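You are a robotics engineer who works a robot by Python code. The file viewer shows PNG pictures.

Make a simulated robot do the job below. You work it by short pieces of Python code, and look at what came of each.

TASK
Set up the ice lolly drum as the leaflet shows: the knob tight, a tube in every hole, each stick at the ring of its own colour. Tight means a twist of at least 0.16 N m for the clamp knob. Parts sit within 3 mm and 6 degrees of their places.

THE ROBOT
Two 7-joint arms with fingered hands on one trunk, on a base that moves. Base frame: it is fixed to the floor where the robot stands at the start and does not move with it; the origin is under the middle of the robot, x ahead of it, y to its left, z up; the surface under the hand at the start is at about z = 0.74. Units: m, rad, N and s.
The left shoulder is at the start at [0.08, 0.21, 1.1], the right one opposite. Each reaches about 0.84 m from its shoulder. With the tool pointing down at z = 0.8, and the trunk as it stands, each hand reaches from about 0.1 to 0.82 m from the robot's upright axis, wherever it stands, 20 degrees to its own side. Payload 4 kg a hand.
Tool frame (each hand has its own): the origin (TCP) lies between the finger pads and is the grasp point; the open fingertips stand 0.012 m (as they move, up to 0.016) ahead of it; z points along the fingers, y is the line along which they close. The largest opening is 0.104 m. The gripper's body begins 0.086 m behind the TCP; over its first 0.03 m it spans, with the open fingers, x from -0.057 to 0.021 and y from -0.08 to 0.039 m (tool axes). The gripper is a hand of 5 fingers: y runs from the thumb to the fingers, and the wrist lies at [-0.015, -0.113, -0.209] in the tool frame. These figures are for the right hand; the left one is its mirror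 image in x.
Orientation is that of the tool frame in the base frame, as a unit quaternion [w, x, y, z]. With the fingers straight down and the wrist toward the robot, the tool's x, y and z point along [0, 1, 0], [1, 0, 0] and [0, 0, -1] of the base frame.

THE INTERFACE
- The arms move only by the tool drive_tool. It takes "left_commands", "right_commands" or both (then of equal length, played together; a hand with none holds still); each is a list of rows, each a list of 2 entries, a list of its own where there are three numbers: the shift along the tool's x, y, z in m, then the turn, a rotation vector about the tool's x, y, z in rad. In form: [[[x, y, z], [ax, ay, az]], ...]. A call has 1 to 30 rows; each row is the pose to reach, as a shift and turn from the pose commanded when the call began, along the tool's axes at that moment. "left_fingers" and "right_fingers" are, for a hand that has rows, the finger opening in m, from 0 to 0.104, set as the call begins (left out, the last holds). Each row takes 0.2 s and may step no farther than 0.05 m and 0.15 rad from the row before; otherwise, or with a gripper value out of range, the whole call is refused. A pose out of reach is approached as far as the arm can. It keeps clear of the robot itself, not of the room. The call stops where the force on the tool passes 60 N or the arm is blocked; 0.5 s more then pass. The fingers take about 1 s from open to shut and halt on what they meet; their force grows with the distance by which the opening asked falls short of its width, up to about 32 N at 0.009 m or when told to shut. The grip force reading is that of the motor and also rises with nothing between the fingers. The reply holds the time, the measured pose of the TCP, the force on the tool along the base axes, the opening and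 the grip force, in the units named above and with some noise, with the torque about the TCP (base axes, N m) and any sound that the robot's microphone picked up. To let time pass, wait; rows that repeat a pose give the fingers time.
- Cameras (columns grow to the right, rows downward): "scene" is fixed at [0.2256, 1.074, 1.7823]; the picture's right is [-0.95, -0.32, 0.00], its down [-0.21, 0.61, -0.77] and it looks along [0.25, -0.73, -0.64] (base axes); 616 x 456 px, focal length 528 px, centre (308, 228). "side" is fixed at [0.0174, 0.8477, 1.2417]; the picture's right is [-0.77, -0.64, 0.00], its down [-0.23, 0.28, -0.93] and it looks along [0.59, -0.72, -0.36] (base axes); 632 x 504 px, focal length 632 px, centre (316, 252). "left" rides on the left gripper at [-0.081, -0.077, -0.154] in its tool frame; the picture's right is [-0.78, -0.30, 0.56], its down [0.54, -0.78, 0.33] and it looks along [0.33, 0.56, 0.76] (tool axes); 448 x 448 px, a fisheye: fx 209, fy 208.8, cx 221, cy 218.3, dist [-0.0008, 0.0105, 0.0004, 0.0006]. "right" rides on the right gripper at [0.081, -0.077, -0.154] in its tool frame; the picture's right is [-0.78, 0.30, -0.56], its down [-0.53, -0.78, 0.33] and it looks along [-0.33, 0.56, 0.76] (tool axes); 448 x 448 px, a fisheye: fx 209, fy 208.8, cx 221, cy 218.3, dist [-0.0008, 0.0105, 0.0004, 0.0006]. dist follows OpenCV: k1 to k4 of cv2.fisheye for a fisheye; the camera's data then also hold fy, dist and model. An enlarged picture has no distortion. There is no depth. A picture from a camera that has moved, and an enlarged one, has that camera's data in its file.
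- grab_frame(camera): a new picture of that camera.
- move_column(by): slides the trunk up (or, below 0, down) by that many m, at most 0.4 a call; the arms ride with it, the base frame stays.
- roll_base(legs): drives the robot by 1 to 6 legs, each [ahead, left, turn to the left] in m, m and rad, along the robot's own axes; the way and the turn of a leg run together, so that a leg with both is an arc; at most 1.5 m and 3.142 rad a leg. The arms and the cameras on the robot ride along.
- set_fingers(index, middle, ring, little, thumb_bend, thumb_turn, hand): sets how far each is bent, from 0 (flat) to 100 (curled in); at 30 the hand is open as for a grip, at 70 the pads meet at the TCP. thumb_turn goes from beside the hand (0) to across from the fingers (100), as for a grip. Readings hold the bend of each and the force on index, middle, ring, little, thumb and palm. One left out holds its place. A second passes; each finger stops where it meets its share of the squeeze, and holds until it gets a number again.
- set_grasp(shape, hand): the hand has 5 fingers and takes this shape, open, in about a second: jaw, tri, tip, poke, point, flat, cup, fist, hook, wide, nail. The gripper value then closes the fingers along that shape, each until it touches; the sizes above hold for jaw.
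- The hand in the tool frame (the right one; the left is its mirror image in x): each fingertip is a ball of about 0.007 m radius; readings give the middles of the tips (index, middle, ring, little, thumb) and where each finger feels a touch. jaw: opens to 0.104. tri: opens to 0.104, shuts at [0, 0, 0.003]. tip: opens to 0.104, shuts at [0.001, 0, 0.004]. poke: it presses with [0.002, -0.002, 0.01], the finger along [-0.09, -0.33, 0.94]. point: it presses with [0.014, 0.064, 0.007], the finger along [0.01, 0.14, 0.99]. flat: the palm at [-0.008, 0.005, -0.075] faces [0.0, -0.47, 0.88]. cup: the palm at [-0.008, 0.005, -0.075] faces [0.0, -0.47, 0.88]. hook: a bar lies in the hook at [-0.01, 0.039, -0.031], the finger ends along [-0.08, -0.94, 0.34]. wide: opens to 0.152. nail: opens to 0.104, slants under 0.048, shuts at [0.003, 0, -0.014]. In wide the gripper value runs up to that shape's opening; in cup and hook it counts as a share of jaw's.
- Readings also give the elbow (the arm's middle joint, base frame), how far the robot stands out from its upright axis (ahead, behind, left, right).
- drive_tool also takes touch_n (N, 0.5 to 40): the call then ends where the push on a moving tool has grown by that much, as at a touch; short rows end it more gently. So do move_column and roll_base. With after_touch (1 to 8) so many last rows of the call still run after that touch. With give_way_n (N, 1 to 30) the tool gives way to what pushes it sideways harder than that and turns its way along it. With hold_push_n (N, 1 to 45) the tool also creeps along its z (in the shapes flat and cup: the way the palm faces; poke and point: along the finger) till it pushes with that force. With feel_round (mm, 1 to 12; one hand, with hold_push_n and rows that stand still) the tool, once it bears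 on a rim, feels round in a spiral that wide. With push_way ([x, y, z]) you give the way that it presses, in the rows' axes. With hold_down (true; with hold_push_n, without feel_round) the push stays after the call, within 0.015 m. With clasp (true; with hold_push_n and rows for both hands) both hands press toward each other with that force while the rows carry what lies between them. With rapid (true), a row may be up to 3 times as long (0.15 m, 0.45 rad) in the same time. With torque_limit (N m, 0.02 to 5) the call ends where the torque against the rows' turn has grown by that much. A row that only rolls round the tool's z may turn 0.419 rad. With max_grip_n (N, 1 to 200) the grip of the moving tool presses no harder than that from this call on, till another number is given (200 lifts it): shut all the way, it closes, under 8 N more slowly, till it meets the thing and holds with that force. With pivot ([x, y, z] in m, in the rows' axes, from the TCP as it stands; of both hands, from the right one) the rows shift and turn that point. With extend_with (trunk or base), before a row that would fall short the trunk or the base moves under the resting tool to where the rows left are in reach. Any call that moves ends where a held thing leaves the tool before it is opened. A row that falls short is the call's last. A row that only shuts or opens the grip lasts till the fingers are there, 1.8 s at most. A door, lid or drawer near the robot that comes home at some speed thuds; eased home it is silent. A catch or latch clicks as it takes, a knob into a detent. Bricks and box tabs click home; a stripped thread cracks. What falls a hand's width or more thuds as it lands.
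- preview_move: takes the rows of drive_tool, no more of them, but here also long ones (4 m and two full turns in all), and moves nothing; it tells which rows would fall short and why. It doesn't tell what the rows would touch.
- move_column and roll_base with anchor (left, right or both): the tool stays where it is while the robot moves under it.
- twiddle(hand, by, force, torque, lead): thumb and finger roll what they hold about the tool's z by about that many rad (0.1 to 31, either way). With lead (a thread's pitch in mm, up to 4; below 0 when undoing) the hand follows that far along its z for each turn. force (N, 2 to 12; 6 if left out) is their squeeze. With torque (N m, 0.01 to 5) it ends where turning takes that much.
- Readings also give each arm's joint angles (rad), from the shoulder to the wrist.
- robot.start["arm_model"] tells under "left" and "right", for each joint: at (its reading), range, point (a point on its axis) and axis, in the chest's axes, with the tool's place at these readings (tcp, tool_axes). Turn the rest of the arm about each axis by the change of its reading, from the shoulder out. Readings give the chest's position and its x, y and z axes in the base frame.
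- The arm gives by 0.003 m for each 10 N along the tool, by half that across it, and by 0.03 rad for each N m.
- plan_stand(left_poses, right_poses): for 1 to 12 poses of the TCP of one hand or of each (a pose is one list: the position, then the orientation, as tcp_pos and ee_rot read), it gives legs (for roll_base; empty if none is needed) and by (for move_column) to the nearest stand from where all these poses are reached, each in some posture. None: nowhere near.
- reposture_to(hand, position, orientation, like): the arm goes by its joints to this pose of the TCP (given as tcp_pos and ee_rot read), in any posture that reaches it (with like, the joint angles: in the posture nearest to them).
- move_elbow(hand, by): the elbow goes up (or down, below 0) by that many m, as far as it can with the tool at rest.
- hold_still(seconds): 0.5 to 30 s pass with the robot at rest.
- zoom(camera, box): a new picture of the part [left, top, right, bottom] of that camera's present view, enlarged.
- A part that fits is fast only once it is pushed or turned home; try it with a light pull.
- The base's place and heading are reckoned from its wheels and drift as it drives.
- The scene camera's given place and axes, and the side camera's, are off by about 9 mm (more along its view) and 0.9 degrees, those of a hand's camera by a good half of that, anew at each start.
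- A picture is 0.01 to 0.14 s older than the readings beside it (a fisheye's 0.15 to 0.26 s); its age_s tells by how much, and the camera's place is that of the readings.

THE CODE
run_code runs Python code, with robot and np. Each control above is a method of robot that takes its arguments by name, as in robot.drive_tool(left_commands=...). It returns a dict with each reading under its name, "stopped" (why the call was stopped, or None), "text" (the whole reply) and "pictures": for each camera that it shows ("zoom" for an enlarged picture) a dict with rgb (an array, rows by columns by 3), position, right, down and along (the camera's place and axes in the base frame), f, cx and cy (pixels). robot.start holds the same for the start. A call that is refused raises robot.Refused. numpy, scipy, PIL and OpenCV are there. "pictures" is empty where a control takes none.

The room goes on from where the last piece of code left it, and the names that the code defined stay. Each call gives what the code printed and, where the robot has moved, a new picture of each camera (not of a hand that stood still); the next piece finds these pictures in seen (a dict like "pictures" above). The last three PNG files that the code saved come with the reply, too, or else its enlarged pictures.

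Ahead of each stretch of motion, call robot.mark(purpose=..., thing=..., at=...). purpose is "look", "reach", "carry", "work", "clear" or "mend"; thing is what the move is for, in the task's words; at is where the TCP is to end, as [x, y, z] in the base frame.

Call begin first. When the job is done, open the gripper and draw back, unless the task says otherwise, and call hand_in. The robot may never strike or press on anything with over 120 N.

Request:
begin()

```text
The code runs in /workdir/runs/start0.
t: 0.0
left_tcp_pos: [0.4619, 0.0169, 1.1063]
left_ee_rot: [-0.001, 0.708, 0.707, 0.0]
left_contact_force: [0.5, -0.3, 0.9]
left_moment: [-0.01, 0.0, 0.01]
left_gripper_width: 0.1037
left_gripper_force: 0.0
left_shape: jaw
left_bend: [30.0, 30.0, 30.0, 30.0, 30.0, 97.0]
left_finger forces: [0.0, 0.0, 0.0, 0.0, 0.0, 0.0]
left_fingertips: [[-0.0058, 0.058, 0.003], [0.0103, 0.0591, 0.0039], [0.0278, 0.0596, -0.0006], [0.0436, 0.0573, -0.019], [0.0, -0.0591, 0.0019]]
left_joint angles: [-1.031, 1.475, 0.517, 1.621, -1.157, -2.012, -0.253]
left_elbow: [0.2241, -0.0508, 1.0554]
right_tcp_pos: [0.396, -0.4069, 1.047]
right_ee_rot: [-0.001, 0.708, 0.706, 0.0]
right_contact_force: [-0.6, 0.4, 0.2]
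right_moment: [0.01, 0.04, 0.0]
right_gripper_width: 0.1036
right_gripper_force: 0.1
right_shape: jaw
right_bend: [30.0, 30.0, 30.0, 30.0, 30.0, 97.0]
right_finger forces: [0.0, 0.0, 0.0, 0.0, 0.1, 0.1]
right_fingertips: [[0.0061, 0.0573, 0.0035], [-0.0105, 0.0588, 0.0038], [-0.0278, 0.0598, -0.0005], [-0.0426, 0.0576, -0.0191], [0.0, -0.0587, 0.0023]]
right_joint angles: [1.276, 1.264, -0.517, 1.841, 1.225, -2.012, 0.155]
right_elbow: [0.1482, -0.4812, 0.9907]
trunk travel left (down, up): [-0.475, 0.365]
robot x, y, heading: [0.0003, 0.0019, 0.0]
stands out: [0.538, 0.27, 0.296, 0.548]
chest position: [0.0031, -0.0025, 1.0996]
chest axes: [[1.0, 0.0, -0.0021], [0.0, 1.0, 0.0019], [0.0021, -0.0019, 1.0]]
at 0 s; pictures: scene, right, left, side
```

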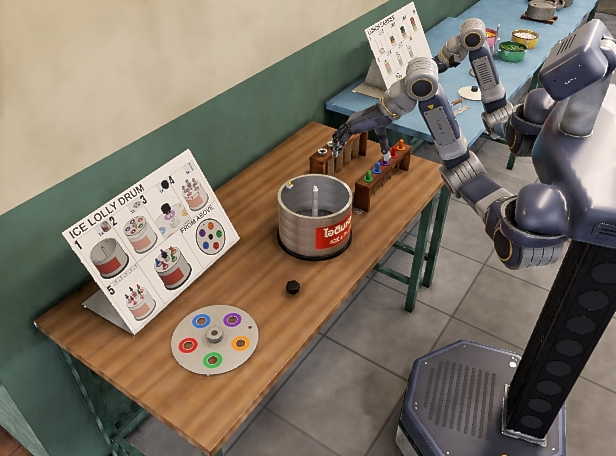

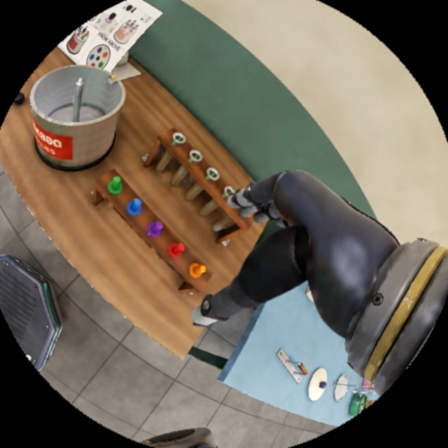

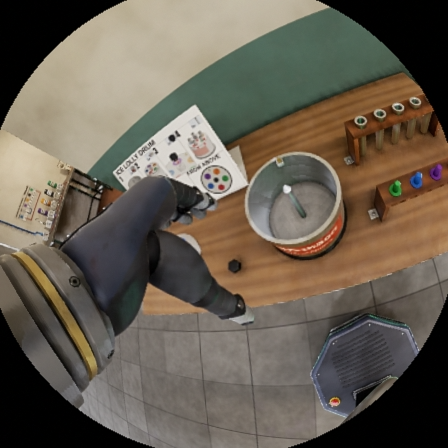

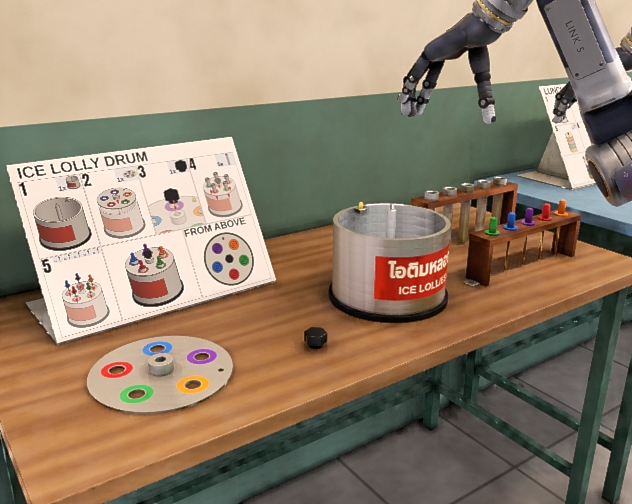

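```python
from PIL import Image
import cv2, json
print(robot.start.keys())
print({k:{kk:vv for kk,vv in v.items() if kk!='rgb'} for k,v in robot.start['pictures'].items()})
print(robot.start['arm_model'])
Z={}
def zoom(cam,box,name=None):
    r=robot.zoom(camera=cam,box=box)
    p=r['pictures']['zoom']
    if name:
        Z[name]=p; Image.fromarray(p['rgb']).save(name+'.png')
    return p
p=zoom('side',[0,130,150,260],'a');print({k:v for k,v in p.items() if k!='rgb'},p['rgb'].shape)
zoom('side',[130,130,280,260],'b')
zoom('side',[25,225,215,345],'c')
```

```text
dict_keys(['stopped', 'text', 't', 'left_tcp_pos', 'left_ee_rot', 'left_contact_force', 'left_moment', 'left_gripper_width', 'left_gripper_force', 'left_shape', 'left_bend', 'left_finger forces', 'left_fingertips', 'left_joint angles', 'left_elbow', 'right_tcp_pos', 'right_ee_rot', 'right_contact_force', 'right_moment', 'right_gripper_width', 'right_gripper_force', 'right_shape', 'right_bend', 'right_finger forces', 'right_fingertips', 'right_joint angles', 'right_elbow', 'trunk travel left (down, up)', 'robot x, y, heading', 'stands out', 'chest position', 'chest axes', 'pictures', 'arm_model'])
{'scene': {'position': array([0.2256, 1.074 , 1.7823]), 'right': array([-0.9464, -0.323 ,  0.    ]), 'down': array([-0.2072,  0.6071, -0.7672]), 'along': array([ 0.2478, -0.7261, -0.6414]), 'f': 528.1, 'cx': 308.0, 'cy': 228.0, 'age_s': 0.032}, 'right': {'position': array([ 0.319 , -0.3279,  1.2005]), 'right': array([ 0.2967, -0.777 ,  0.5554]), 'down': array([-0.7772, -0.5343, -0.3323]), 'along': array([ 0.5549, -0.333 , -0.7624]), 'f': 209.0, 'cx': 221.0, 'cy': 218.3, 'fy': 208.8, 'dist': array([-0.0008,  0.0105,  0.0004,  0.0006]), 'model': 'fisheye', 'age_s': 0.23}, 'left': {'position': array([ 0.3846, -0.0634,  1.2591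]), 'right': array([-0.2979, -0.7743, -0.5584]), 'down': array([-0.7763,  0.5368, -0.3304]), 'along': array([ 0.5555,  0.335 , -0.761 ]), 'f': 209.0, 'cx': 221.0, 'cy': 218.3, 'fy': 208.8, 'dist': array([-0.0008,  0.0105,  0.0004,  0.0006]), 'model': 'fisheye', 'age_s': 0.22}, 'side': {'position': array([0.0174, 0.8477, 1.2417]), 'right': array([-0.7721, -0.6355,  0.    ]), 'down': array([-0.2264,  0.2751, -0.9344]), 'along': array([ 0.5938, -0.7214, -0.3563]), 'f': 632.3, 'cx': 316.0, 'cy': 252.0, 'age_s': 0.043}}
{'left': {'at': [-1.03166, 1.4755, 0.51732, 1.62159, -1.15698, -2.01289, -0.25237], 'range': [[-1.8675, 1.8675], [-1.15192, 2.16421], [-2.56563, 2.56563], [0.03491, 2.56563], [-2.86234, 2.86234], [-2.00713, 2.00713], [-3.00197, 3.00197]], 'point': [[0.0775, 0.2122, 0.0699], [0.0777, 0.212, -0.0001], [0.1237, 0.1351, -0.0085], [0.2218, -0.048, -0.0452], [0.2532, -0.0092, 0.0392], [0.3426, 0.0372, 0.2166], [0.385, 0.037, 0.1608]], 'axis': [[-0.0021, 0.0019, 1.0], [-0.8582, -0.5134, -0.0008], [-0.5112, 0.8544, 0.0925], [-0.7228, -0.4857, 0.4917], [-0.4385, -0.2276, -0.8694], [0.1984, -0.9681, 0.1533], [-0.6046, 0.0022, 0.7965]], 'slides': [False, False, False, False, False, False, False], 'tcp': [0.4568, 0.0216, 0.0078], 'tool_axes': [[0.0005, 1.0, -0.0024], [1.0, -0.0005, 0.0036], [0.0036, -0.0024, -1.0]]}, 'right': {'at': [1.27496, 1.26414, -0.51679, 1.84202, 1.22574, -2.01306, 0.15603], 'range': [[-1.8675, 1.8675], [-1.15192, 2.16421], [-2.56563, 2.56563], [0.03491, 2.56563], [-2.86234, 2.86234], [-2.00713, 2.00713], [-3.00197, 3.00197]], 'point': [[0.0775, -0.2078, 0.0706], [0.0777, -0.2079, 0.0006], [0.1028, -0.2901, -0.0263], [0.1503, -0.4796, -0.1058], [0.1855, -0.4477, -0.02], [0.2779, -0.4186, 0.1595], [0.3202, -0.4187, 0.1038]], 'axis': [[0.0021, -0.0019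, -1.0], [-0.9566, -0.2915, -0.0015], [0.2786, -0.9125, -0.2995], [-0.7891, -0.3952, 0.4702], [0.4528, 0.1429, 0.8801], [0.1237, -0.9876, 0.0967], [0.6043, -0.0023, -0.7968]], 'slides': [False, False, False, False, False, False, False], 'tcp': [0.392, -0.4042, -0.0494], 'tool_axes': [[0.0002, 1.0, -0.0028], [1.0, -0.0001, 0.0031], [0.0031, -0.0028, -1.0]]}}
{'position': array([0.0174, 0.8477, 1.2417]), 'right': array([-0.7721, -0.6355,  0.    ]), 'down': array([-0.2264,  0.2751, -0.9344]), 'along': array([ 0.5938, -0.7214, -0.3563]), 'f': 2451.4, 'cx': 1225.1, 'cy': 473.0, 'age_s': 0.043} (504, 632, 3)
at 0 s; pictures: a.png, b.png, c.png
```

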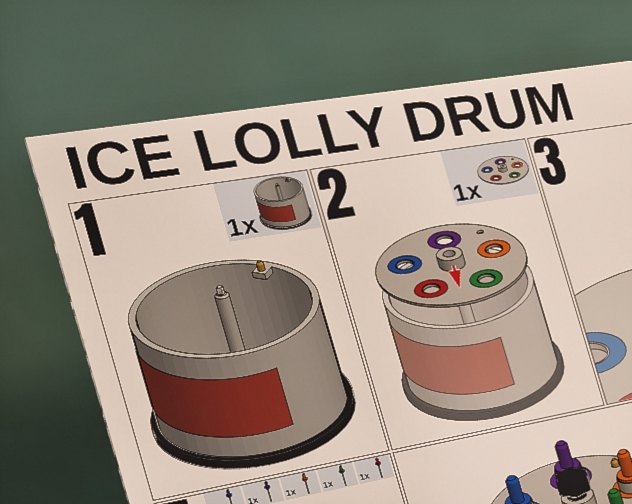

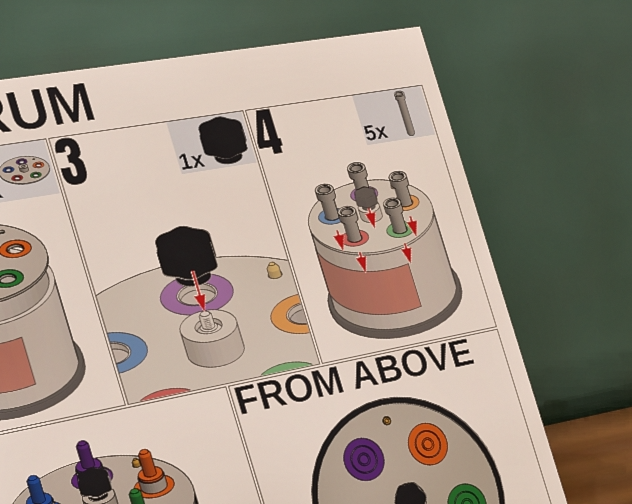

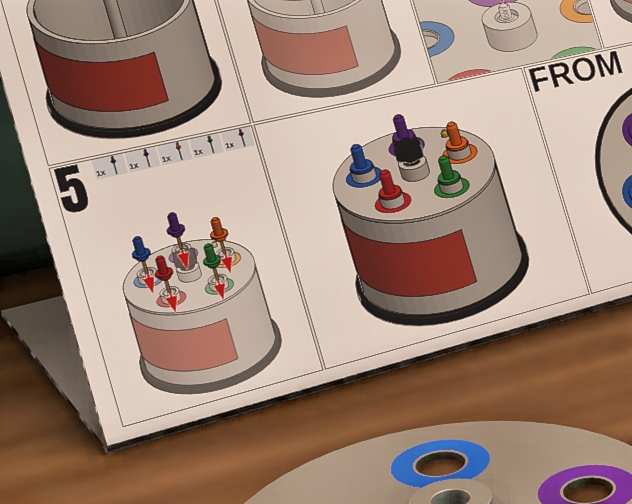

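```python
zoom('side',[80,310,240,425],'s_plate')
zoom('side',[320,185,470,325],'s_drum')
zoom('side',[410,165,590,300],'s_rack')
```

```text
at 0 s; pictures: s_plate.png, s_drum.png, s_rack.png
```

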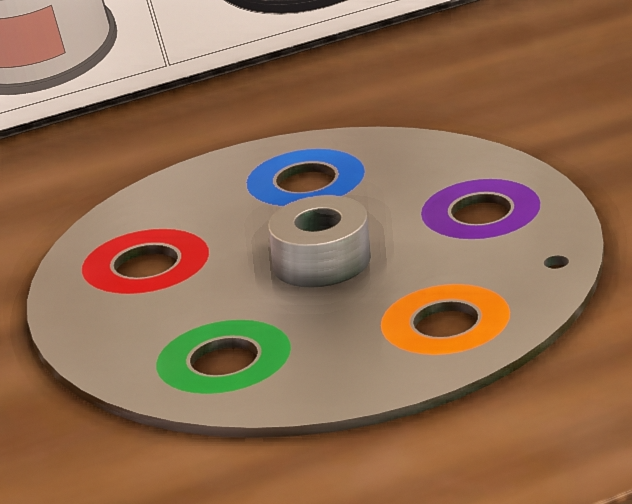

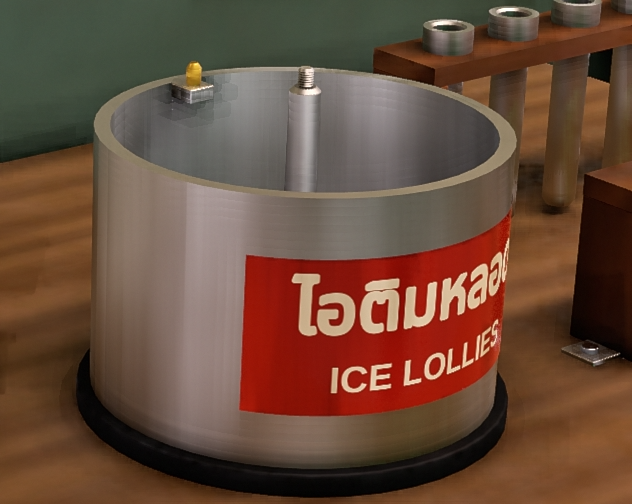

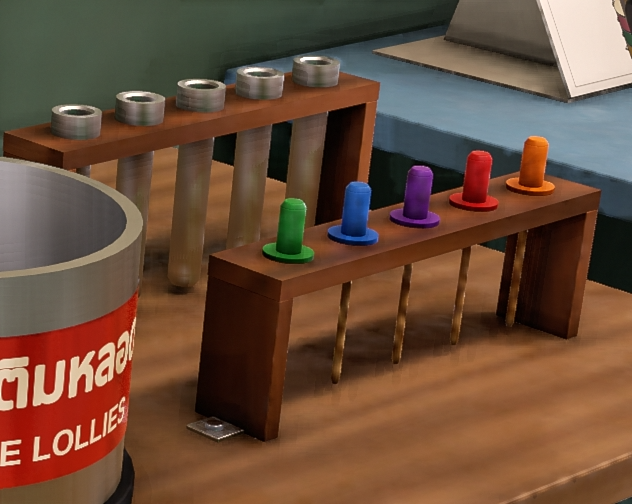

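```python
zoom('scene',[160,295,270,385],'c_plate')
zoom('scene',[260,165,370,265],'c_drum')
zoom('scene',[300,120,425,220],'c_rack')
```

```text
at 0 s; pictures: c_plate.png, c_drum.png, c_rack.png
```

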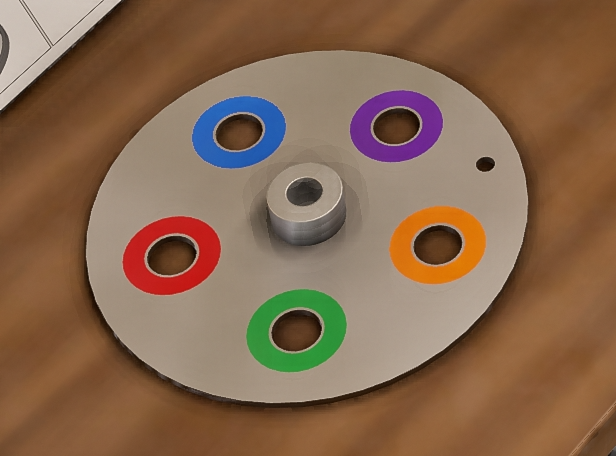

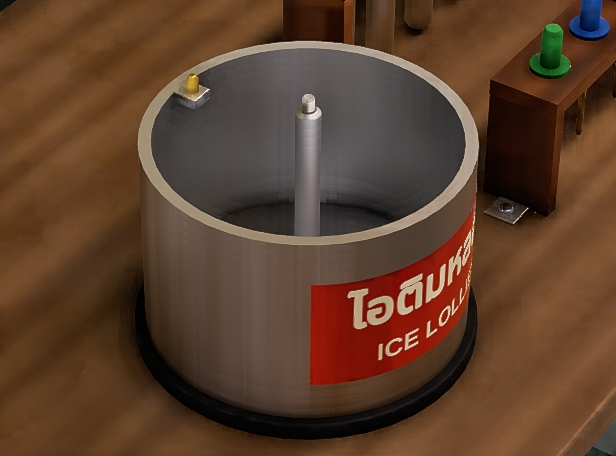

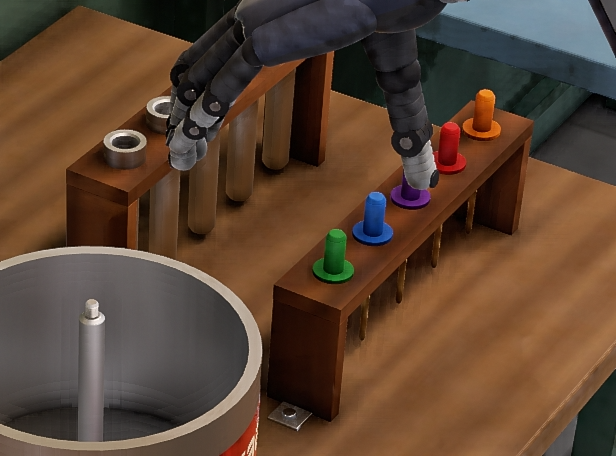

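```python
zoom('scene',[260,260,330,315],'c_knob')
zoom('side',[280,310,350,366],'s_knob')
zoom('side',[180,210,280,295],'s_above')
```

```text
at 0 s; pictures: c_knob.png, s_knob.png, s_above.png
```

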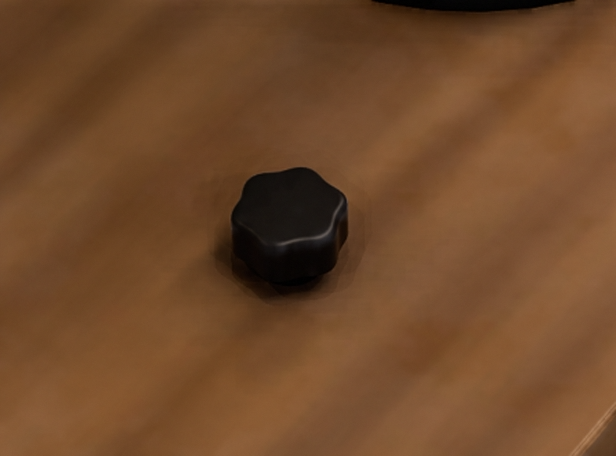

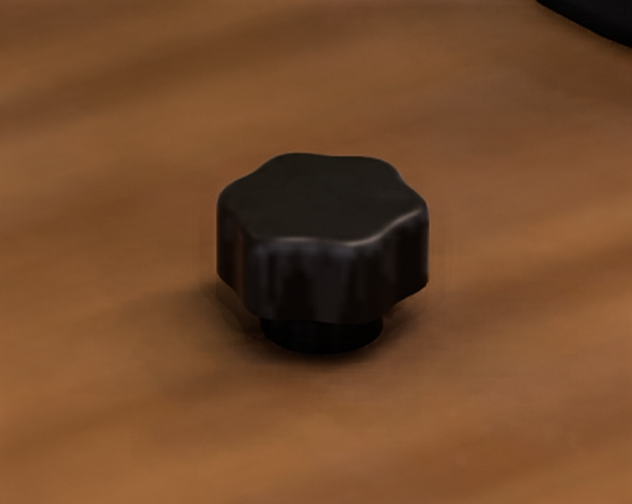

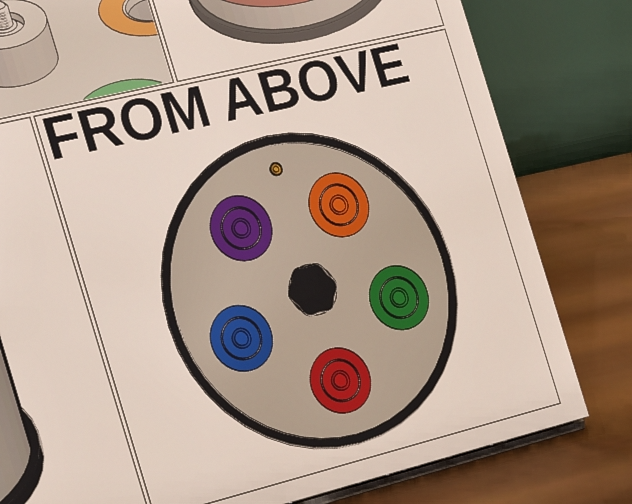

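```python
zoom('left',[240,145,355,265],'l_drum')
zoom('right',[130,110,260,250],'r_tubes')
zoom('right',[85,160,225,300],'r_sticks')
```

```text
at 0 s; pictures: l_drum.png, r_tubes.png, r_sticks.png
```

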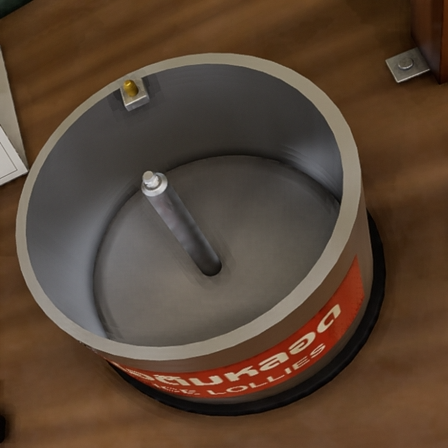

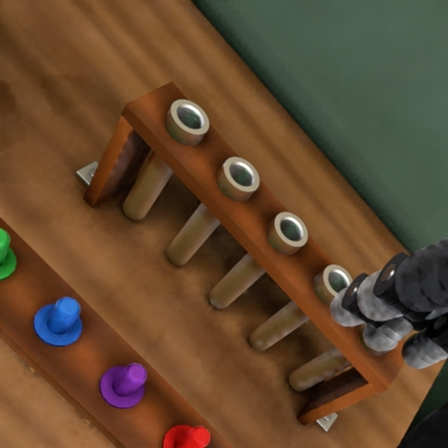

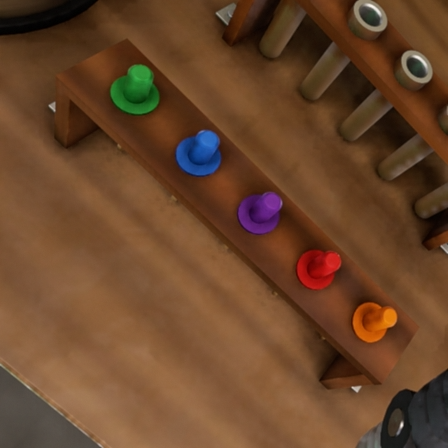

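```python
from scipy.spatial.transform import Rotation as Rot
from scipy.optimize import least_squares
np.set_printoptions(precision=4,suppress=True,linewidth=160)
def ray(p,uv):
    d=p['along']+p['right']*(uv[0]-p['cx'])/p['f']+p['down']*(uv[1]-p['cy'])/p['f']
    return np.array(p['position']),d/np.linalg.norm(d)
def tri(obs):
    A=np.zeros((3,3));b=np.zeros(3);rs=[]
    for n,uv in obs:
        o,d=ray(Z[n],uv);M=np.eye(3)-np.outer(d,d);A+=M;b+=M@o;rs.append((o,M))
    x=np.linalg.solve(A,b)
    return x,[round(float(np.linalg.norm(M@(x-o))*1000),1) for o,M in rs]
def onz(p,uv,z):
    o,d=ray(p,uv);return o+d*(z-o[2])/d[2]
OB={
'hub':[('s_plate',(317,220)),('c_plate',(304,191))],
'blue':[('s_plate',(306,177)),('c_plate',(239,132))],
'purple':[('s_plate',(481,209)),('c_plate',(396,126))],
'orange':[('s_plate',(446,319)),('c_plate',(438,245))],
'green':[('s_plate',(224,356)),('c_plate',(297,330))],
'red':[('s_plate',(146,261)),('c_plate',(172,255))],
'phole':[('s_plate',(556,262)),('c_plate',(485,164))],
'stud':[('s_drum',(306,68)),('c_drum',(308,98)),('l_drum',(149,178))],
'pin':[('s_drum',(194,63)),('c_drum',(192,75)),('l_drum',(129,85))],
'knob':[('s_knob',(322,198)),('c_knob',(289,205))],
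'sg':[('s_rack',(293,201)),('c_rack',(336,233)),('r_sticks',(141,75))],
'sb':[('s_rack',(358,185)),('c_rack',(375,196)),('r_sticks',(208,140))],
'sp':[('s_rack',(420,169)),('r_sticks',(271,202))],
'sr':[('s_rack',(480,154)),('c_rack',(450,126)),('r_sticks',(331,261))],
'so':[('s_rack',(536,139)),('c_rack',(485,94)),('r_sticks',(388,317))],
't1':[('s_rack',(76,111)),('c_rack',(125,141)),('r_tubes',(189,117))],
't2':[('s_rack',(140,97)),('r_tubes',(240,174))],
't3':[('s_rack',(201,85)),('r_tubes',(289,230))],
'scr':[('s_drum',(591,348)),('c_drum',(506,207)),('l_drum',(406,64))],
}
for k,v in OB.items(): print(k,*tri(v))
for k in ['l_drum','r_tubes']: print({a:b for a,b in Z[k].items() if a!='rgb'})
```

```text
hub [0.7055 0.3705 0.7661] [1.0, 1.0]
blue [0.7612 0.3351 0.7484] [1.2, 1.2]
purple [0.6888 0.3071 0.7486] [0.7, 0.7]
orange [0.6381 0.3677 0.7496] [1.1, 1.1]
green [0.6799 0.4324 0.7492] [1.7, 1.7]
red [0.7562 0.4123 0.7482] [1.7, 1.7]
phole [0.6368 0.3157 0.7494] [0.6, 0.6]
stud [ 0.5953 -0.0637  0.9287] [4.6, 3.4, 3.8]
pin [ 0.6779 -0.0862  0.9107] [4.6, 4.2, 2.5]
knob [0.5797 0.164  0.77  ] [1.1, 1.1]
sg [ 0.4909 -0.2645  0.8755] [5.6, 5.4, 5.6]
sb [ 0.4765 -0.3162  0.8756] [6.2, 5.9, 6.3]
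sp [ 0.466  -0.3681  0.8709] [5.1, 5.1]
sr [ 0.4471 -0.4201  0.876 ] [6.9, 7.3, 7.4]
so [ 0.4328 -0.4725  0.8756] [6.5, 7.9, 7.8]
t1 [ 0.6513 -0.307   0.8897] [6.3, 4.4, 4.2]
t2 [ 0.6391 -0.3577  0.8871] [4.7, 4.7]
t3 [ 0.6247 -0.4098  0.8864] [4.8, 4.8]
scr [ 0.5468 -0.2278  0.7728] [49.2, 50.6, 98.4]
{'position': array([ 0.3846, -0.0634,  1.2591]), 'right': array([-0.2979, -0.7743, -0.5584]), 'down': array([-0.7763,  0.5368, -0.3304]), 'along': array([ 0.5555,  0.335 , -0.761 ]), 'f': 645.7, 'cx': -58.7, 'cy': 276.7, 'age_s': 0.22}
{'position': array([ 0.319 , -0.3279,  1.2005]), 'right': array([ 0.2967, -0.777 ,  0.5554]), 'down': array([-0.7772, -0.5343, -0.3323]), 'along': array([ 0.5549, -0.333 , -0.7624]), 'f': 576.1, 'cx': 312.6, 'cy': 353.8, 'age_s': 0.23}
at 0 s; pictures: none, as the robot has not moved
```

```python
S0=robot.start
def q2R(q): return Rot.from_quat([q[1],q[2],q[3],q[0]]).as_matrix()
def tips(r,h): 
    return np.array(r[h+'_tcp_pos'])+np.array(r[h+'_fingertips'])@q2R(r[h+'_ee_rot']).T
def proj(p,X):
    X=np.atleast_2d(X)-p['position'];z=X@p['along']
    return np.c_[p['cx']+p['f']*(X@p['right'])/z,p['cy']+p['f']*(X@p['down'])/z]
def over(p,pts,name,rad=None):
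    im=p['rgb'].copy()
    for X in np.atleast_2d(pts):
        u=proj(p,X)[0]
        if np.abs(u).max()>5000: continue
        d=(X-p['position'])@p['along']
        cv2.circle(im,(int(round(u[0]*16)),int(round(u[1]*16))),int((rad*p['f']/d if rad else 1.5)*16),(0,255,0),1,cv2.LINE_AA,4)
    Image.fromarray(im).save(name+'.png')
p=zoom('side',[392,55,502,140],'s_tipsL');over(p,tips(S0,'left'),'s_tipsL',0.007)
p=zoom('scene',[305,110,410,185],'c_tipsL');over(p,tips(S0,'left'),'c_tipsL',0.007)
p=zoom('left',[165,180,275,335],'l_tipsL');over(p,tips(S0,'left'),'l_tipsL',0.007)
```

```text
at 0 s; pictures: s_tipsL.png, c_tipsL.png, l_tipsL.png
```

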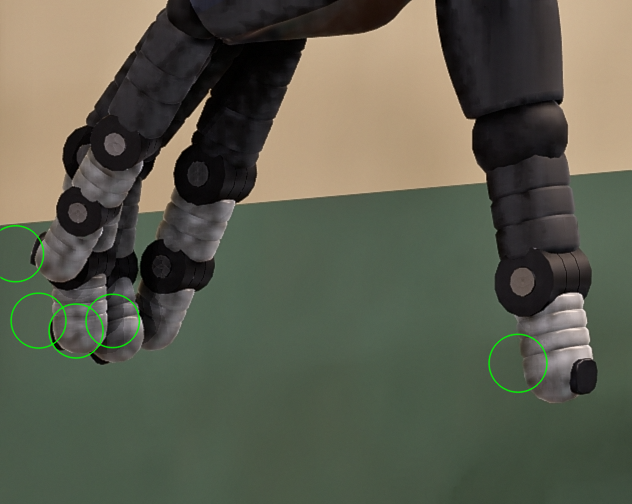

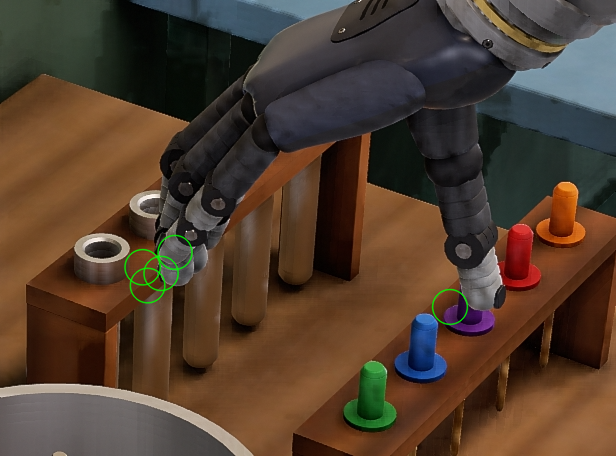

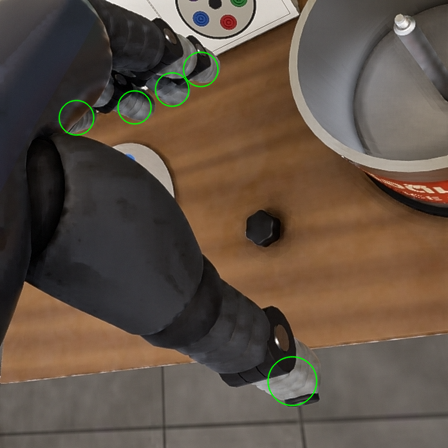

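```python
AM=robot.start['arm_model']
def fk(h,q):
    m=AM[h];R=np.eye(3);t=np.zeros(3);pts=[]
    for i in range(7):
        a=np.array(m['axis'][i]);a/=np.linalg.norm(a);p=np.array(m['point'][i])
        Ri=Rot.from_rotvec(a*(q[i]-m['at'][i])).as_matrix()
        pts.append(R@p+t)
        t=R@(p-Ri@p)+t;R=R@Ri
    return R@np.array(m['tcp'])+t,R@np.array(m['tool_axes']).T,np.array(pts)
R0=np.array([[0,1,0],[1,0,0],[0,0,-1.]]).T
def Ryaw(deg): return Rot.from_euler('z',deg,degrees=True).as_matrix()@R0
def ik(h,P,R,chest,q0=None,tries=6,marg=0.03):
    m=AM[h];rg=np.array(m['range']);lo=rg[:,0]+marg;hi=rg[:,1]-marg
    best=None;rs=np.random.RandomState(0)
    for k in range(tries):
        qi=np.clip(np.array(m['at'] if q0 is None else q0)+(rs.randn(7)*0.6 if k else 0),lo+1e-3,hi-1e-3)
        def f(q):
            p,Rr,_=fk(h,q)
            return np.r_[(p+chest-P),0.2*Rot.from_matrix(R.T@Rr).as_rotvec(),1e-4*(q-qi)]
        s=least_squares(f,qi,bounds=(lo,hi),max_nfev=60)
        e=np.linalg.norm(s.fun[:6])
        if best is None or e<best[0]: best=(e,s.x)
        if e<1e-3: break
    return best
for dz in [0,0.12]:
  ch=np.array([0.003,-0.0025,1.0996+dz])
  for nm,P in [('plate',[0.70,0.37,0.757]),('drum',[0.59,-0.064,0.96])]:
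    print(dz,nm,[(y,round(ik('left',np.array(P),Ryaw(y),ch,tries=2)[0]*1000)) for y in range(-165,120,15)])
```

```text
0 plate [(-165, 111), (-150, 108), (-135, 103), (-120, 95), (-105, 83), (-90, 68), (-75, 51), (-60, 32), (-45, 14), (-30, 0), (-15, 0), (0, 0), (15, 0), (30, 0), (45, 0), (60, 0), (75, 0), (90, 15), (105, 33)]
0 drum [(-165, 54), (-150, 42), (-135, 26), (-120, 8), (-105, 0), (-90, 0), (-75, 0), (-60, 0), (-45, 0), (-30, 0), (-15, 0), (0, 0), (15, 0), (30, 0), (45, 0), (60, 0), (75, 4), (90, 22), (105, 39)]
0.12 plate [(-165, 129), (-150, 127), (-135, 123), (-120, 115), (-105, 104), (-90, 90), (-75, 74), (-60, 57), (-45, 40), (-30, 23), (-15, 7), (0, 0), (15, 0), (30, 0), (45, 0), (60, 8), (75, 24), (90, 41), (105, 58)]
0.12 drum [(-165, 51), (-150, 39), (-135, 24), (-120, 7), (-105, 0), (-90, 0), (-75, 0), (-60, 0), (-45, 0), (-30, 0), (-15, 0), (0, 0), (15, 0), (30, 0), (45, 0), (60, 0), (75, 3), (90, 20), (105, 36)]
at 0 s; pictures: none, as the robot has not moved
```

```python
for dx,dy,dz in [(0.10,0,0),(0.15,0,0),(0.15,0.05,0),(0.15,0.0,-0.06),(0.15,0.0,0.08)]:
  ch=np.array([0.003+dx,-0.0025+dy,1.0996+dz])
  for nm,P,ys in [('plate',[0.70,0.37,0.757],range(-100,-20,10)),('drum',[0.59,-0.064,0.97],range(30,110,10))]:
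    print(dx,dy,dz,nm,[(y,round(ik('left',np.array(P),Ryaw(y),ch,tries=3)[0]*1000)) for y in ys])
def R2q(R):
    q=Rot.from_matrix(R).as_quat();return [float(q[3]),float(q[0]),float(q[1]),float(q[2])]
for y0 in [-50,-65,-80]:
    r=robot.plan_stand(left_poses=[[0.70,0.37,0.757]+R2q(Ryaw(y0)),[0.59,-0.064,0.97]+R2q(Ryaw(y0+126)),[0.59,-0.064,0.91]+R2q(Ryaw(y0+126))])
    print(y0,r['text'])
```

```text
0.1 0 0 plate [(-100, 20), (-90, 11), (-80, 0), (-70, 0), (-60, 0), (-50, 0), (-40, 0), (-30, 0)]
0.1 0 0 drum [(30, 0), (40, 0), (50, 0), (60, 0), (70, 0), (80, 0), (90, 0), (100, 0)]
0.15 0 0 plate [(-100, 0), (-90, 0), (-80, 0), (-70, 0), (-60, 0), (-50, 0), (-40, 0), (-30, 0)]
0.15 0 0 drum [(30, 0), (40, 0), (50, 0), (60, 0), (70, 0), (80, 0), (90, 0), (100, 0)]
0.15 0.05 0 plate [(-100, 0), (-90, 0), (-80, 0), (-70, 0), (-60, 0), (-50, 0), (-40, 0), (-30, 0)]
0.15 0.05 0 drum [(30, 0), (40, 0), (50, 0), (60, 0), (70, 0), (80, 0), (90, 0), (100, 5)]
0.15 0.0 -0.06 plate [(-100, 0), (-90, 0), (-80, 0), (-70, 0), (-60, 0), (-50, 0), (-40, 0), (-30, 0)]
0.15 0.0 -0.06 drum [(30, 0), (40, 0), (50, 0), (60, 0), (70, 0), (80, 0), (90, 0), (100, 3)]
0.15 0.0 0.08 plate [(-100, 7), (-90, 0), (-80, 0), (-70, 0), (-60, 0), (-50, 0), (-40, 0), (-30, 0)]
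0.15 0.0 0.08 drum [(30, 0), (40, 0), (50, 0), (60, 0), (70, 0), (80, 0), (90, 0), (100, 0)]
-50 legs: [[0.225, 0.0, 0.0]]
by: 0.0
-65 legs: [[0.225, 0.0, 0.0]]
by: 0.0
-80 legs: [[0.225, 0.075, 0.0]]
by: 0.0
at 0 s; pictures: scene, side
```

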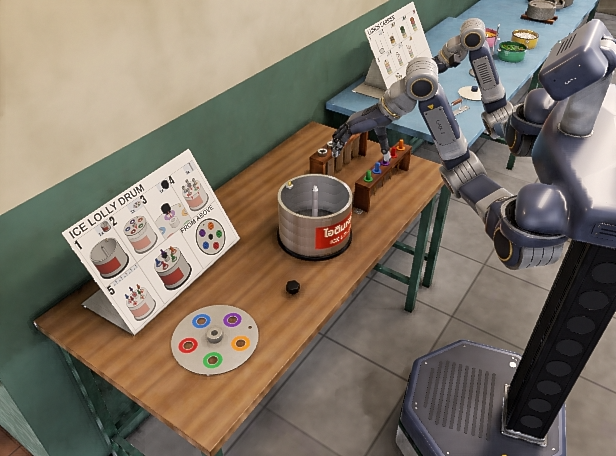

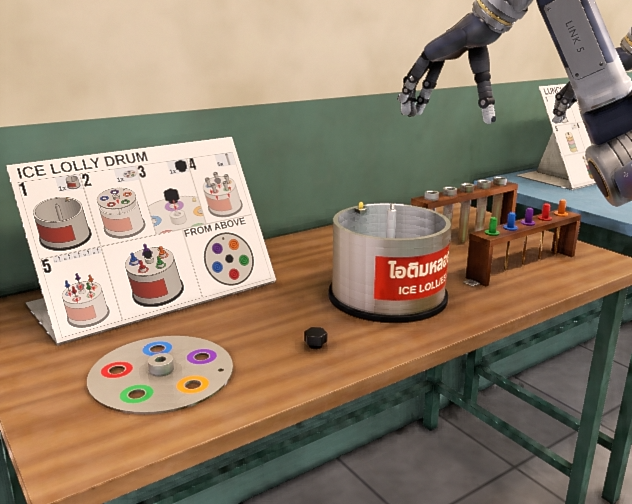

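```python
zoom('scene',[190,180,616,456],'c_floor')
zoom('side',[300,270,632,504],'s_floor')
zoom('left',[130,230,440,448],'l_floor')
```

```text
at 0 s; pictures: c_floor.png, s_floor.png, l_floor.png
```

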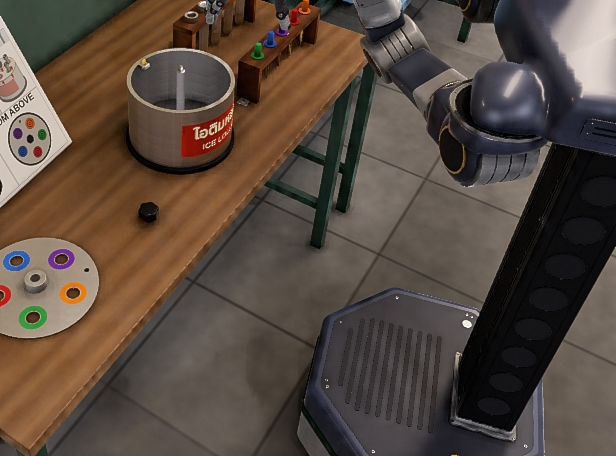

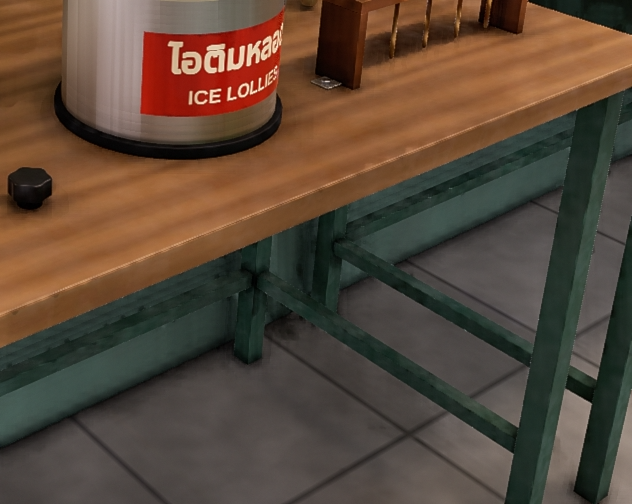

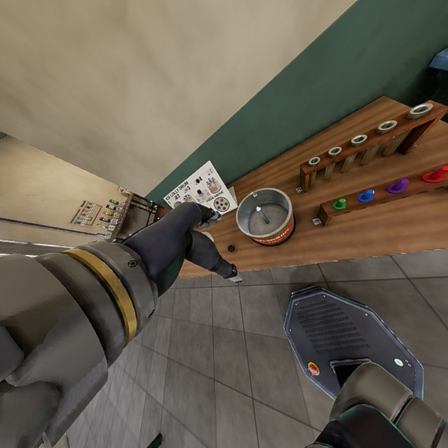

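```python
CAM={}
for n in Z: CAM[n]={'s':'side','c':'scene','l':'left','r':'right'}.get(n[0],'side')
CAM['a']=CAM['b']=CAM['c']='side'
EP={n:0 for n in Z};epoch=0;HP={}
last=S0
def zoom(cam,box,name,save=True):
    r=robot.zoom(camera=cam,box=[float(b) for b in box])
    p=r['pictures']['zoom'];Z[name]=p;CAM[name]=cam;EP[name]=epoch;HP[name]={k:v for k,v in r.items() if k not in('pictures','text')}
    if save: Image.fromarray(p['rgb']).save(name+'.png')
    return p
p=zoom('right',[20,55,135,175],'r_drum')
p=zoom('left',[335,85,448,200],'l_tubes')
p=zoom('left',[360,145,448,230],'l_sticks')
print(HP['r_drum'].keys())
```

```text
dict_keys(['stopped', '1.12 times; it has an f, cx and cy of its own'])
at 0 s; pictures: r_drum.png, l_tubes.png, l_sticks.png
```

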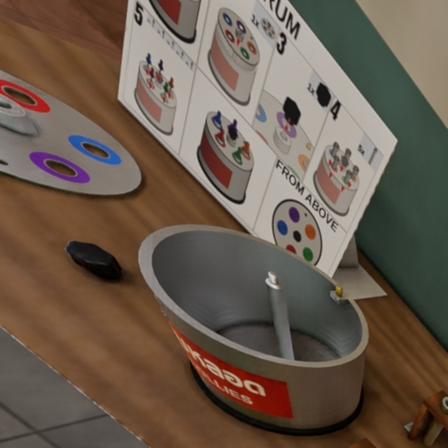

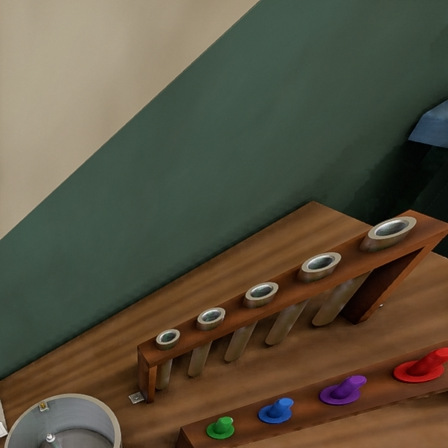

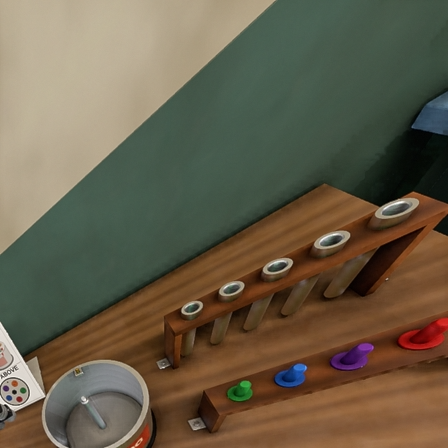

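```python
p=zoom('right',[175,175,295,335],'r_tipsR');over(p,tips(S0,'right'),'r_tipsR',0.007)
p=zoom('side',[530,65,632,150],'s_tipsR');over(p,tips(S0,'right'),'s_tipsR',0.007)
p=zoom('scene',[335,95,437,175],'c_tipsR');over(p,tips(S0,'right'),'c_tipsR',0.007)
```

```text
at 0 s; pictures: r_tipsR.png, s_tipsR.png, c_tipsR.png
```

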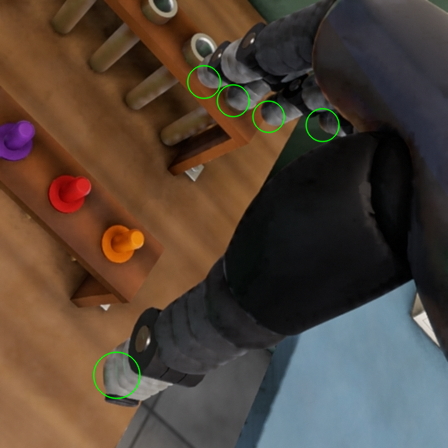

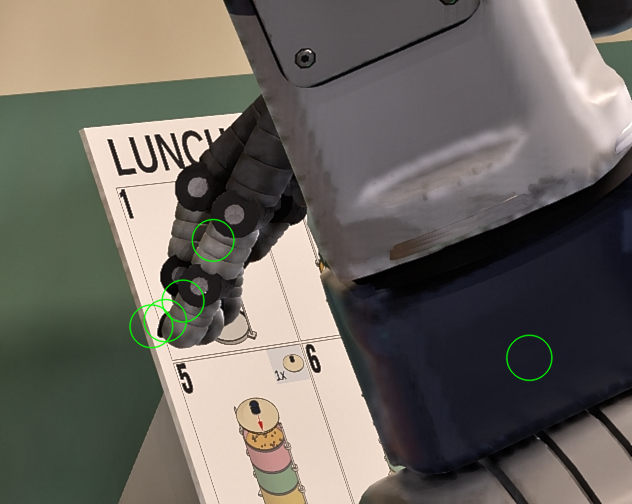

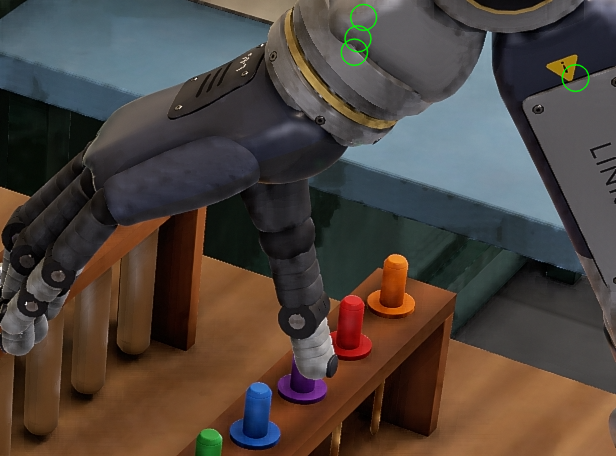

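```python
CN=['scene','side','left','right']
corr={c:np.zeros(6) for c in CN}
def cpose(n,cr=None):
    p=Z[n];c=(cr or corr)[CAM[n]]
    R=np.c_[p['right'],p['down'],p['along']]
    U,_,Vt=np.linalg.svd(R);R=U@Vt
    return np.array(p['position'])+R@c[:3],R@Rot.from_rotvec(c[3:]).as_matrix()
def pj(n,X,cr=None,pose=None):
    o,R=pose or cpose(n,cr);p=Z[n];Y=(np.atleast_2d(X)-o)@R
    return np.c_[p['cx']+p['f']*Y[:,0]/Y[:,2],p['cy']+p['f']*Y[:,1]/Y[:,2]],Y[:,2]
def cray(n,uv):
    o,R=cpose(n);p=Z[n];d=R@np.array([(uv[0]-p['cx'])/p['f'],(uv[1]-p['cy'])/p['f'],1]);return o,d/np.linalg.norm(d)
def conz(n,uv,z):
    o,d=cray(n,uv);return o+d*(z-o[2])/d[2]
def ctri(obs):
    A=np.zeros((3,3));b=np.zeros(3);rs=[]
    for n,uv in obs:
        o,d=cray(n,uv);M=np.eye(3)-np.outer(d,d);A+=M;b+=M@o;rs.append((o,M))
    x=np.linalg.solve(A,b)
    return x,[round(float(np.linalg.norm(M@(x-o))*1000),1) for o,M in rs]
OB['scr']=[('s_drum',(591,348)),('c_drum',(506,207)),('l_sticks',(196,423)),('s_rack',(215,425)),('c_rack',(290,412))]
OB['scr2']=[('l_drum',(406,64)),('r_tubes',(88,174))]
OB['stud'].append(('r_drum',(272,274)));OB['pin'].append(('r_drum',(339,288)))
OB['blue'].append(('r_drum',(95,150)));OB['purple'].append(('r_drum',(59,168)));OB['red'].append(('r_drum',(24,98)))
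OB['knob'].append(('l_tipsL',(262,226)))
for k,u in zip(['t1','t2','t3'],[(168,336),(211,315),(262,291)]): OB[k].append(('l_tubes',u))
OB['t2'].append(('c_tipsL',(153,200)));OB['t2'].pop()
OB['t4']=[('s_rack',(260,73)),('l_tubes',(322,262)),('r_tubes',(336,279))]
OB['t5']=[('s_rack',(317,61)),('l_tubes',(392,230))]
OB['sg'].append(('l_sticks',(244,384)));OB['sb'].append(('l_sticks',(300,367)));OB['sp'].append(('l_sticks',(366,348)))
del OB['scr2']
TL=tips(S0,'left');TR=tips(S0,'right')
ANCH=[('s_tipsL',(556,373),TL[4]),('s_tipsL',(119,334),TL[1]),('s_tipsL',(80,329),TL[2]),('s_tipsL',(62,256),TL[3]),('s_tipsL',(160,322),TL[0]),
('c_tipsL',(484,294),TL[4]),('c_tipsL',(180,271),TL[2]),('s_tipsR',(183,326),TR[0]),
('l_tipsL',(294,381),TL[4]),('l_tipsL',(200,66),TL[0]),('l_tipsL',(171,87),TL[1]),('l_tipsL',(133,104),TL[2]),
('r_tipsR',(126,377),TR[4]),('r_tipsR',(211,74),TR[0]),('r_tipsR',(240,96),TR[1]),('r_tipsR',(276,111),TR[2])]
keys=list(OB)
def res(x,verb=False):
    cr={c:x[6*i:6*i+6] for i,c in enumerate(CN)};P=x[24:].reshape(-1,3);r=[]
    ps={n:cpose(n,cr) for n in Z}
    for i,c in enumerate(CN):
        s=1 if i<2 else .55
        r+=list(cr[c][:3]/(0.006*s))+list(cr[c][3:]/(0.01*s))
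    for k,X in zip(keys,P):
        for n,uv in OB[k]:
            u,d=pj(n,X,pose=ps[n]);e=(u[0]-uv)/1.5;r+=list(e)
            if verb and np.abs(e).max()>1.5: print(k,n,e*1.5)
    for n,uv,X in ANCH:
        u,d=pj(n,X,pose=ps[n]);e=(u[0]-uv)*d[0]/Z[n]['f'];r+=list(e/0.0012)
        if verb: print('anch',n,e*1000)
    zs=P[[keys.index(k) for k in ['blue','purple','orange','green','red','phole']],2];r+=list((zs-zs.mean())/0.0003)
    for g in (['sg','sb','sp','sr','so'],['t1','t2','t3','t4','t5']):
        zs=P[[keys.index(k) for k in g],2];r+=list((zs-zs.mean())/0.0003)
    return np.array(r)
x0=np.r_[np.zeros(24),np.concatenate([tri(OB[k])[0] for k in keys])]
s=least_squares(res,x0,loss='soft_l1',x_scale=0.01)
res(s.x,True)
for i,c in enumerate(CN): corr[c]=s.x[6*i:6*i+6].copy();print(c,corr[c][:3]*1000,np.degrees(corr[c][3:]))
PT={k:X for k,X in zip(keys,s.x[24:].reshape(-1,3))}
for k in PT: print(k,PT[k])
```

```text
red r_drum [-2.7073 -0.8835]
pin l_drum [-0.8074 -2.4076]
t4 r_tubes [0.1223 2.2858]
anch s_tipsL [ 0.2441 -1.0357]
anch s_tipsL [-0.1761 -0.2763]
anch s_tipsL [ 0.3867 -1.5973]
anch s_tipsL [-0.6367  0.203 ]
anch s_tipsL [-1.4421  0.2577]
anch c_tipsL [-0.3866 -0.6372]
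anch c_tipsL [-0.4805 -0.5685]
anch s_tipsR [1.0768 0.6487]
anch l_tipsL [-0.5942 -1.0742]
anch l_tipsL [0.2831 1.0488]
anch l_tipsL [0.5457 0.7434]
anch l_tipsL [0.8164 1.0732]
anch r_tipsR [-0.1074 -0.547 ]
anch r_tipsR [-0.2441  1.0607]
anch r_tipsR [ 0.006  -0.2052]
anch r_tipsR [-0.0102  0.2956]
scene [-5.9262 -7.4103  4.7222] [-0.6    -0.2667 -0.2578]
side [ -5.8335  -2.7012 -11.3792] [-0.3079 -0.3179 -0.3845]
left [ 0.0331  1.1966 -1.2626] [ 0.2587 -0.0416  0.0366]
right [-2.6726  1.7813  3.5581] [-0.0109 -0.0394  0.3164]
hub [0.7142 0.3795 0.7608]
blue [0.7694 0.3452 0.7432]
purple [0.6971 0.3162 0.7433]
orange [0.6473 0.3751 0.7432]
green [0.6888 0.441  0.7432]
red [0.7648 0.4219 0.743 ]
phole [0.6459 0.3231 0.7431]
stud [ 0.6064 -0.0625  0.9202]
pin [ 0.6915 -0.0863  0.9007]
knob [0.5894 0.1701 0.7637]
sg [ 0.5004 -0.2615  0.8669]
sb [ 0.4859 -0.3142  0.8668]
sp [ 0.4711 -0.3665  0.8668]
sr [ 0.4564 -0.4196  0.8668]
so [ 0.4419 -0.4722  0.8668]
t1 [ 0.664  -0.3055  0.8794]
t2 [ 0.6494 -0.358   0.8795]
t3 [ 0.6344 -0.4106  0.8794]
scr [ 0.5125 -0.2173  0.7433]
t4 [ 0.6199 -0.4628  0.8795]
t5 [ 0.6037 -0.5135  0.8795]
at 0 s; pictures: none, as the robot has not moved
```

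```python
from scipy.ndimage import map_coordinates, gaussian_filter
def circ(c,r,ang): return np.c_[c[0]+r*np.cos(ang),c[1]+r*np.sin(ang),np.full(len(ang),c[2])]
_G={}
def edges(n,c,r,w=4,N=72,rng=None,thr=3,sign=0):
    if n not in _G or _G[n][0] is not Z[n]: _G[n]=(Z[n],gaussian_filter(Z[n]['rgb'].astype(float),(0.7,0.7,0)))
    im=_G[n][1];H,W=im.shape[:2]
    o,_=cpose(n);a0=np.arctan2(o[1]-c[1],o[0]-c[0])  # angle 0 faces the camera
    ang=a0+(np.linspace(0,2*np.pi,N,endpoint=False) if rng is None else np.radians(np.linspace(rng[0],rng[1],N)))
    u,_=pj(n,circ(c,r,ang));u2,_=pj(n,circ(c,r,ang+1e-3));uc=pj(n,np.array(c))[0][0]
    t=u2-u;t/=np.linalg.norm(t,axis=1)[:,None];nr=np.c_[t[:,1],-t[:,0]];nr*=np.sign(((u-uc)*nr).sum(1))[:,None]
    ss=np.arange(-w,w+.01,.25);out=[]
    for ui,ni in zip(u,nr):
        P=ui+ss[:,None]*ni
        if P.min()<1 or P[:,0].max()>W-2 or P[:,1].max()>H-2: continue
        v=np.stack([map_coordinates(im[...,k],[P[:,1],P[:,0]],order=1) for k in range(3)],1)
        gv=np.gradient(v,.25,axis=0);g=np.linalg.norm(gv,axis=1)
        if sign: g=g*(np.sign(gv.sum(1))==sign)
        g=np.convolve(g,np.ones(5)/5,'same');j=g.argmax()
        if 2<j<len(ss)-3 and g[j]>thr: out.append(ui+ss[j]*ni)
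    return np.array(out).reshape(-1,2)+0.5
def cres(n,E,c,r,pose=None):
    o,R=pose or cpose(n);p=Z[n]
    def F(E):
        d=np.c_[(E[:,0]-p['cx'])/p['f'],(E[:,1]-p['cy'])/p['f'],np.ones(len(E))]@R.T
        X=o+d*((c[2]-o[2])/d[:,2])[:,None];return np.hypot(X[:,0]-c[0],X[:,1]-c[1])-r
    f=F(E);g=np.hypot(F(E+[.5,0])-f,F(E+[0,.5])-f)*2
    return f/g
def fitc(ns,c,r,fix=(),ws=(6,3,2),rng=None,sign=0,verb=True):
    x=np.r_[c,r].astype(float);fr=[i for i in range(4) if i not in fix]
    for w in ws:
        Es={n:edges(n,x[:3],x[3],w,rng=rng,sign=sign) for n in ns}
        def f(y):
            xx=x.copy();xx[fr]=y;return np.concatenate([cres(n,E,xx[:3],xx[3]) for n,E in Es.items() if len(E)])
        s=least_squares(f,x[fr],loss='cauchy',f_scale=.6,x_scale=1e-3);x[fr]=s.x
    if verb: print(x[:3],'D %.1f'%(2000*x[3]),{n:(len(E),round(float(np.median(np.abs(cres(n,E,x[:3],x[3])))),2)) for n,E in Es.items() if len(E)})
    return x,Es
def draw(n,circs=(),pts=(),out=None,sc=2,crop=None):
    im=cv2.resize(Z[n]['rgb'],None,fx=sc,fy=sc,interpolation=cv2.INTER_CUBIC)
    for c in circs:
        u,_=pj(n,circ(c[:3],c[3],np.linspace(0,2*np.pi,90)))
        cv2.polylines(im,[np.round((u*sc-.5)*16).astype(np.int32)],False,(0,255,0),1,cv2.LINE_AA,4)
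    for X in pts:
        u=pj(n,X)[0][0]*sc-.5
        if np.abs(u).max()<1e4: cv2.drawMarker(im,(int(round(u[0])),int(round(u[1]))),(255,0,255),cv2.MARKER_CROSS,9,1)
    if crop is not None: im=im[crop[1]*sc:crop[3]*sc,crop[0]*sc:crop[2]*sc]
    Image.fromarray(im).save((out or n+'_o')+'.png')
print(ctri([('s_drum',(94,125)),('c_drum',(138,140))]))
for z in (0.885,0.89,0.895): print(z,conz('s_drum',(305,198),z),conz('c_drum',(308,245),z),conz('c_drum',(308,41),z))
```

```text
(array([ 0.7129, -0.035 ,  0.8773]), [4.9, 4.9])
0.885 [0.5548 0.0133 0.885 ] [0.5752 0.0305 0.885 ] [ 0.6422 -0.1682  0.885 ]
0.89 [0.5474 0.0249 0.89  ] [0.5733 0.0362 0.89  ] [ 0.64   -0.1613  0.89  ]
0.895 [0.54   0.0366 0.895 ] [0.5715 0.042  0.895 ] [ 0.6377 -0.1545  0.895 ]
at 0 s; pictures: none, as the robot has not moved
```

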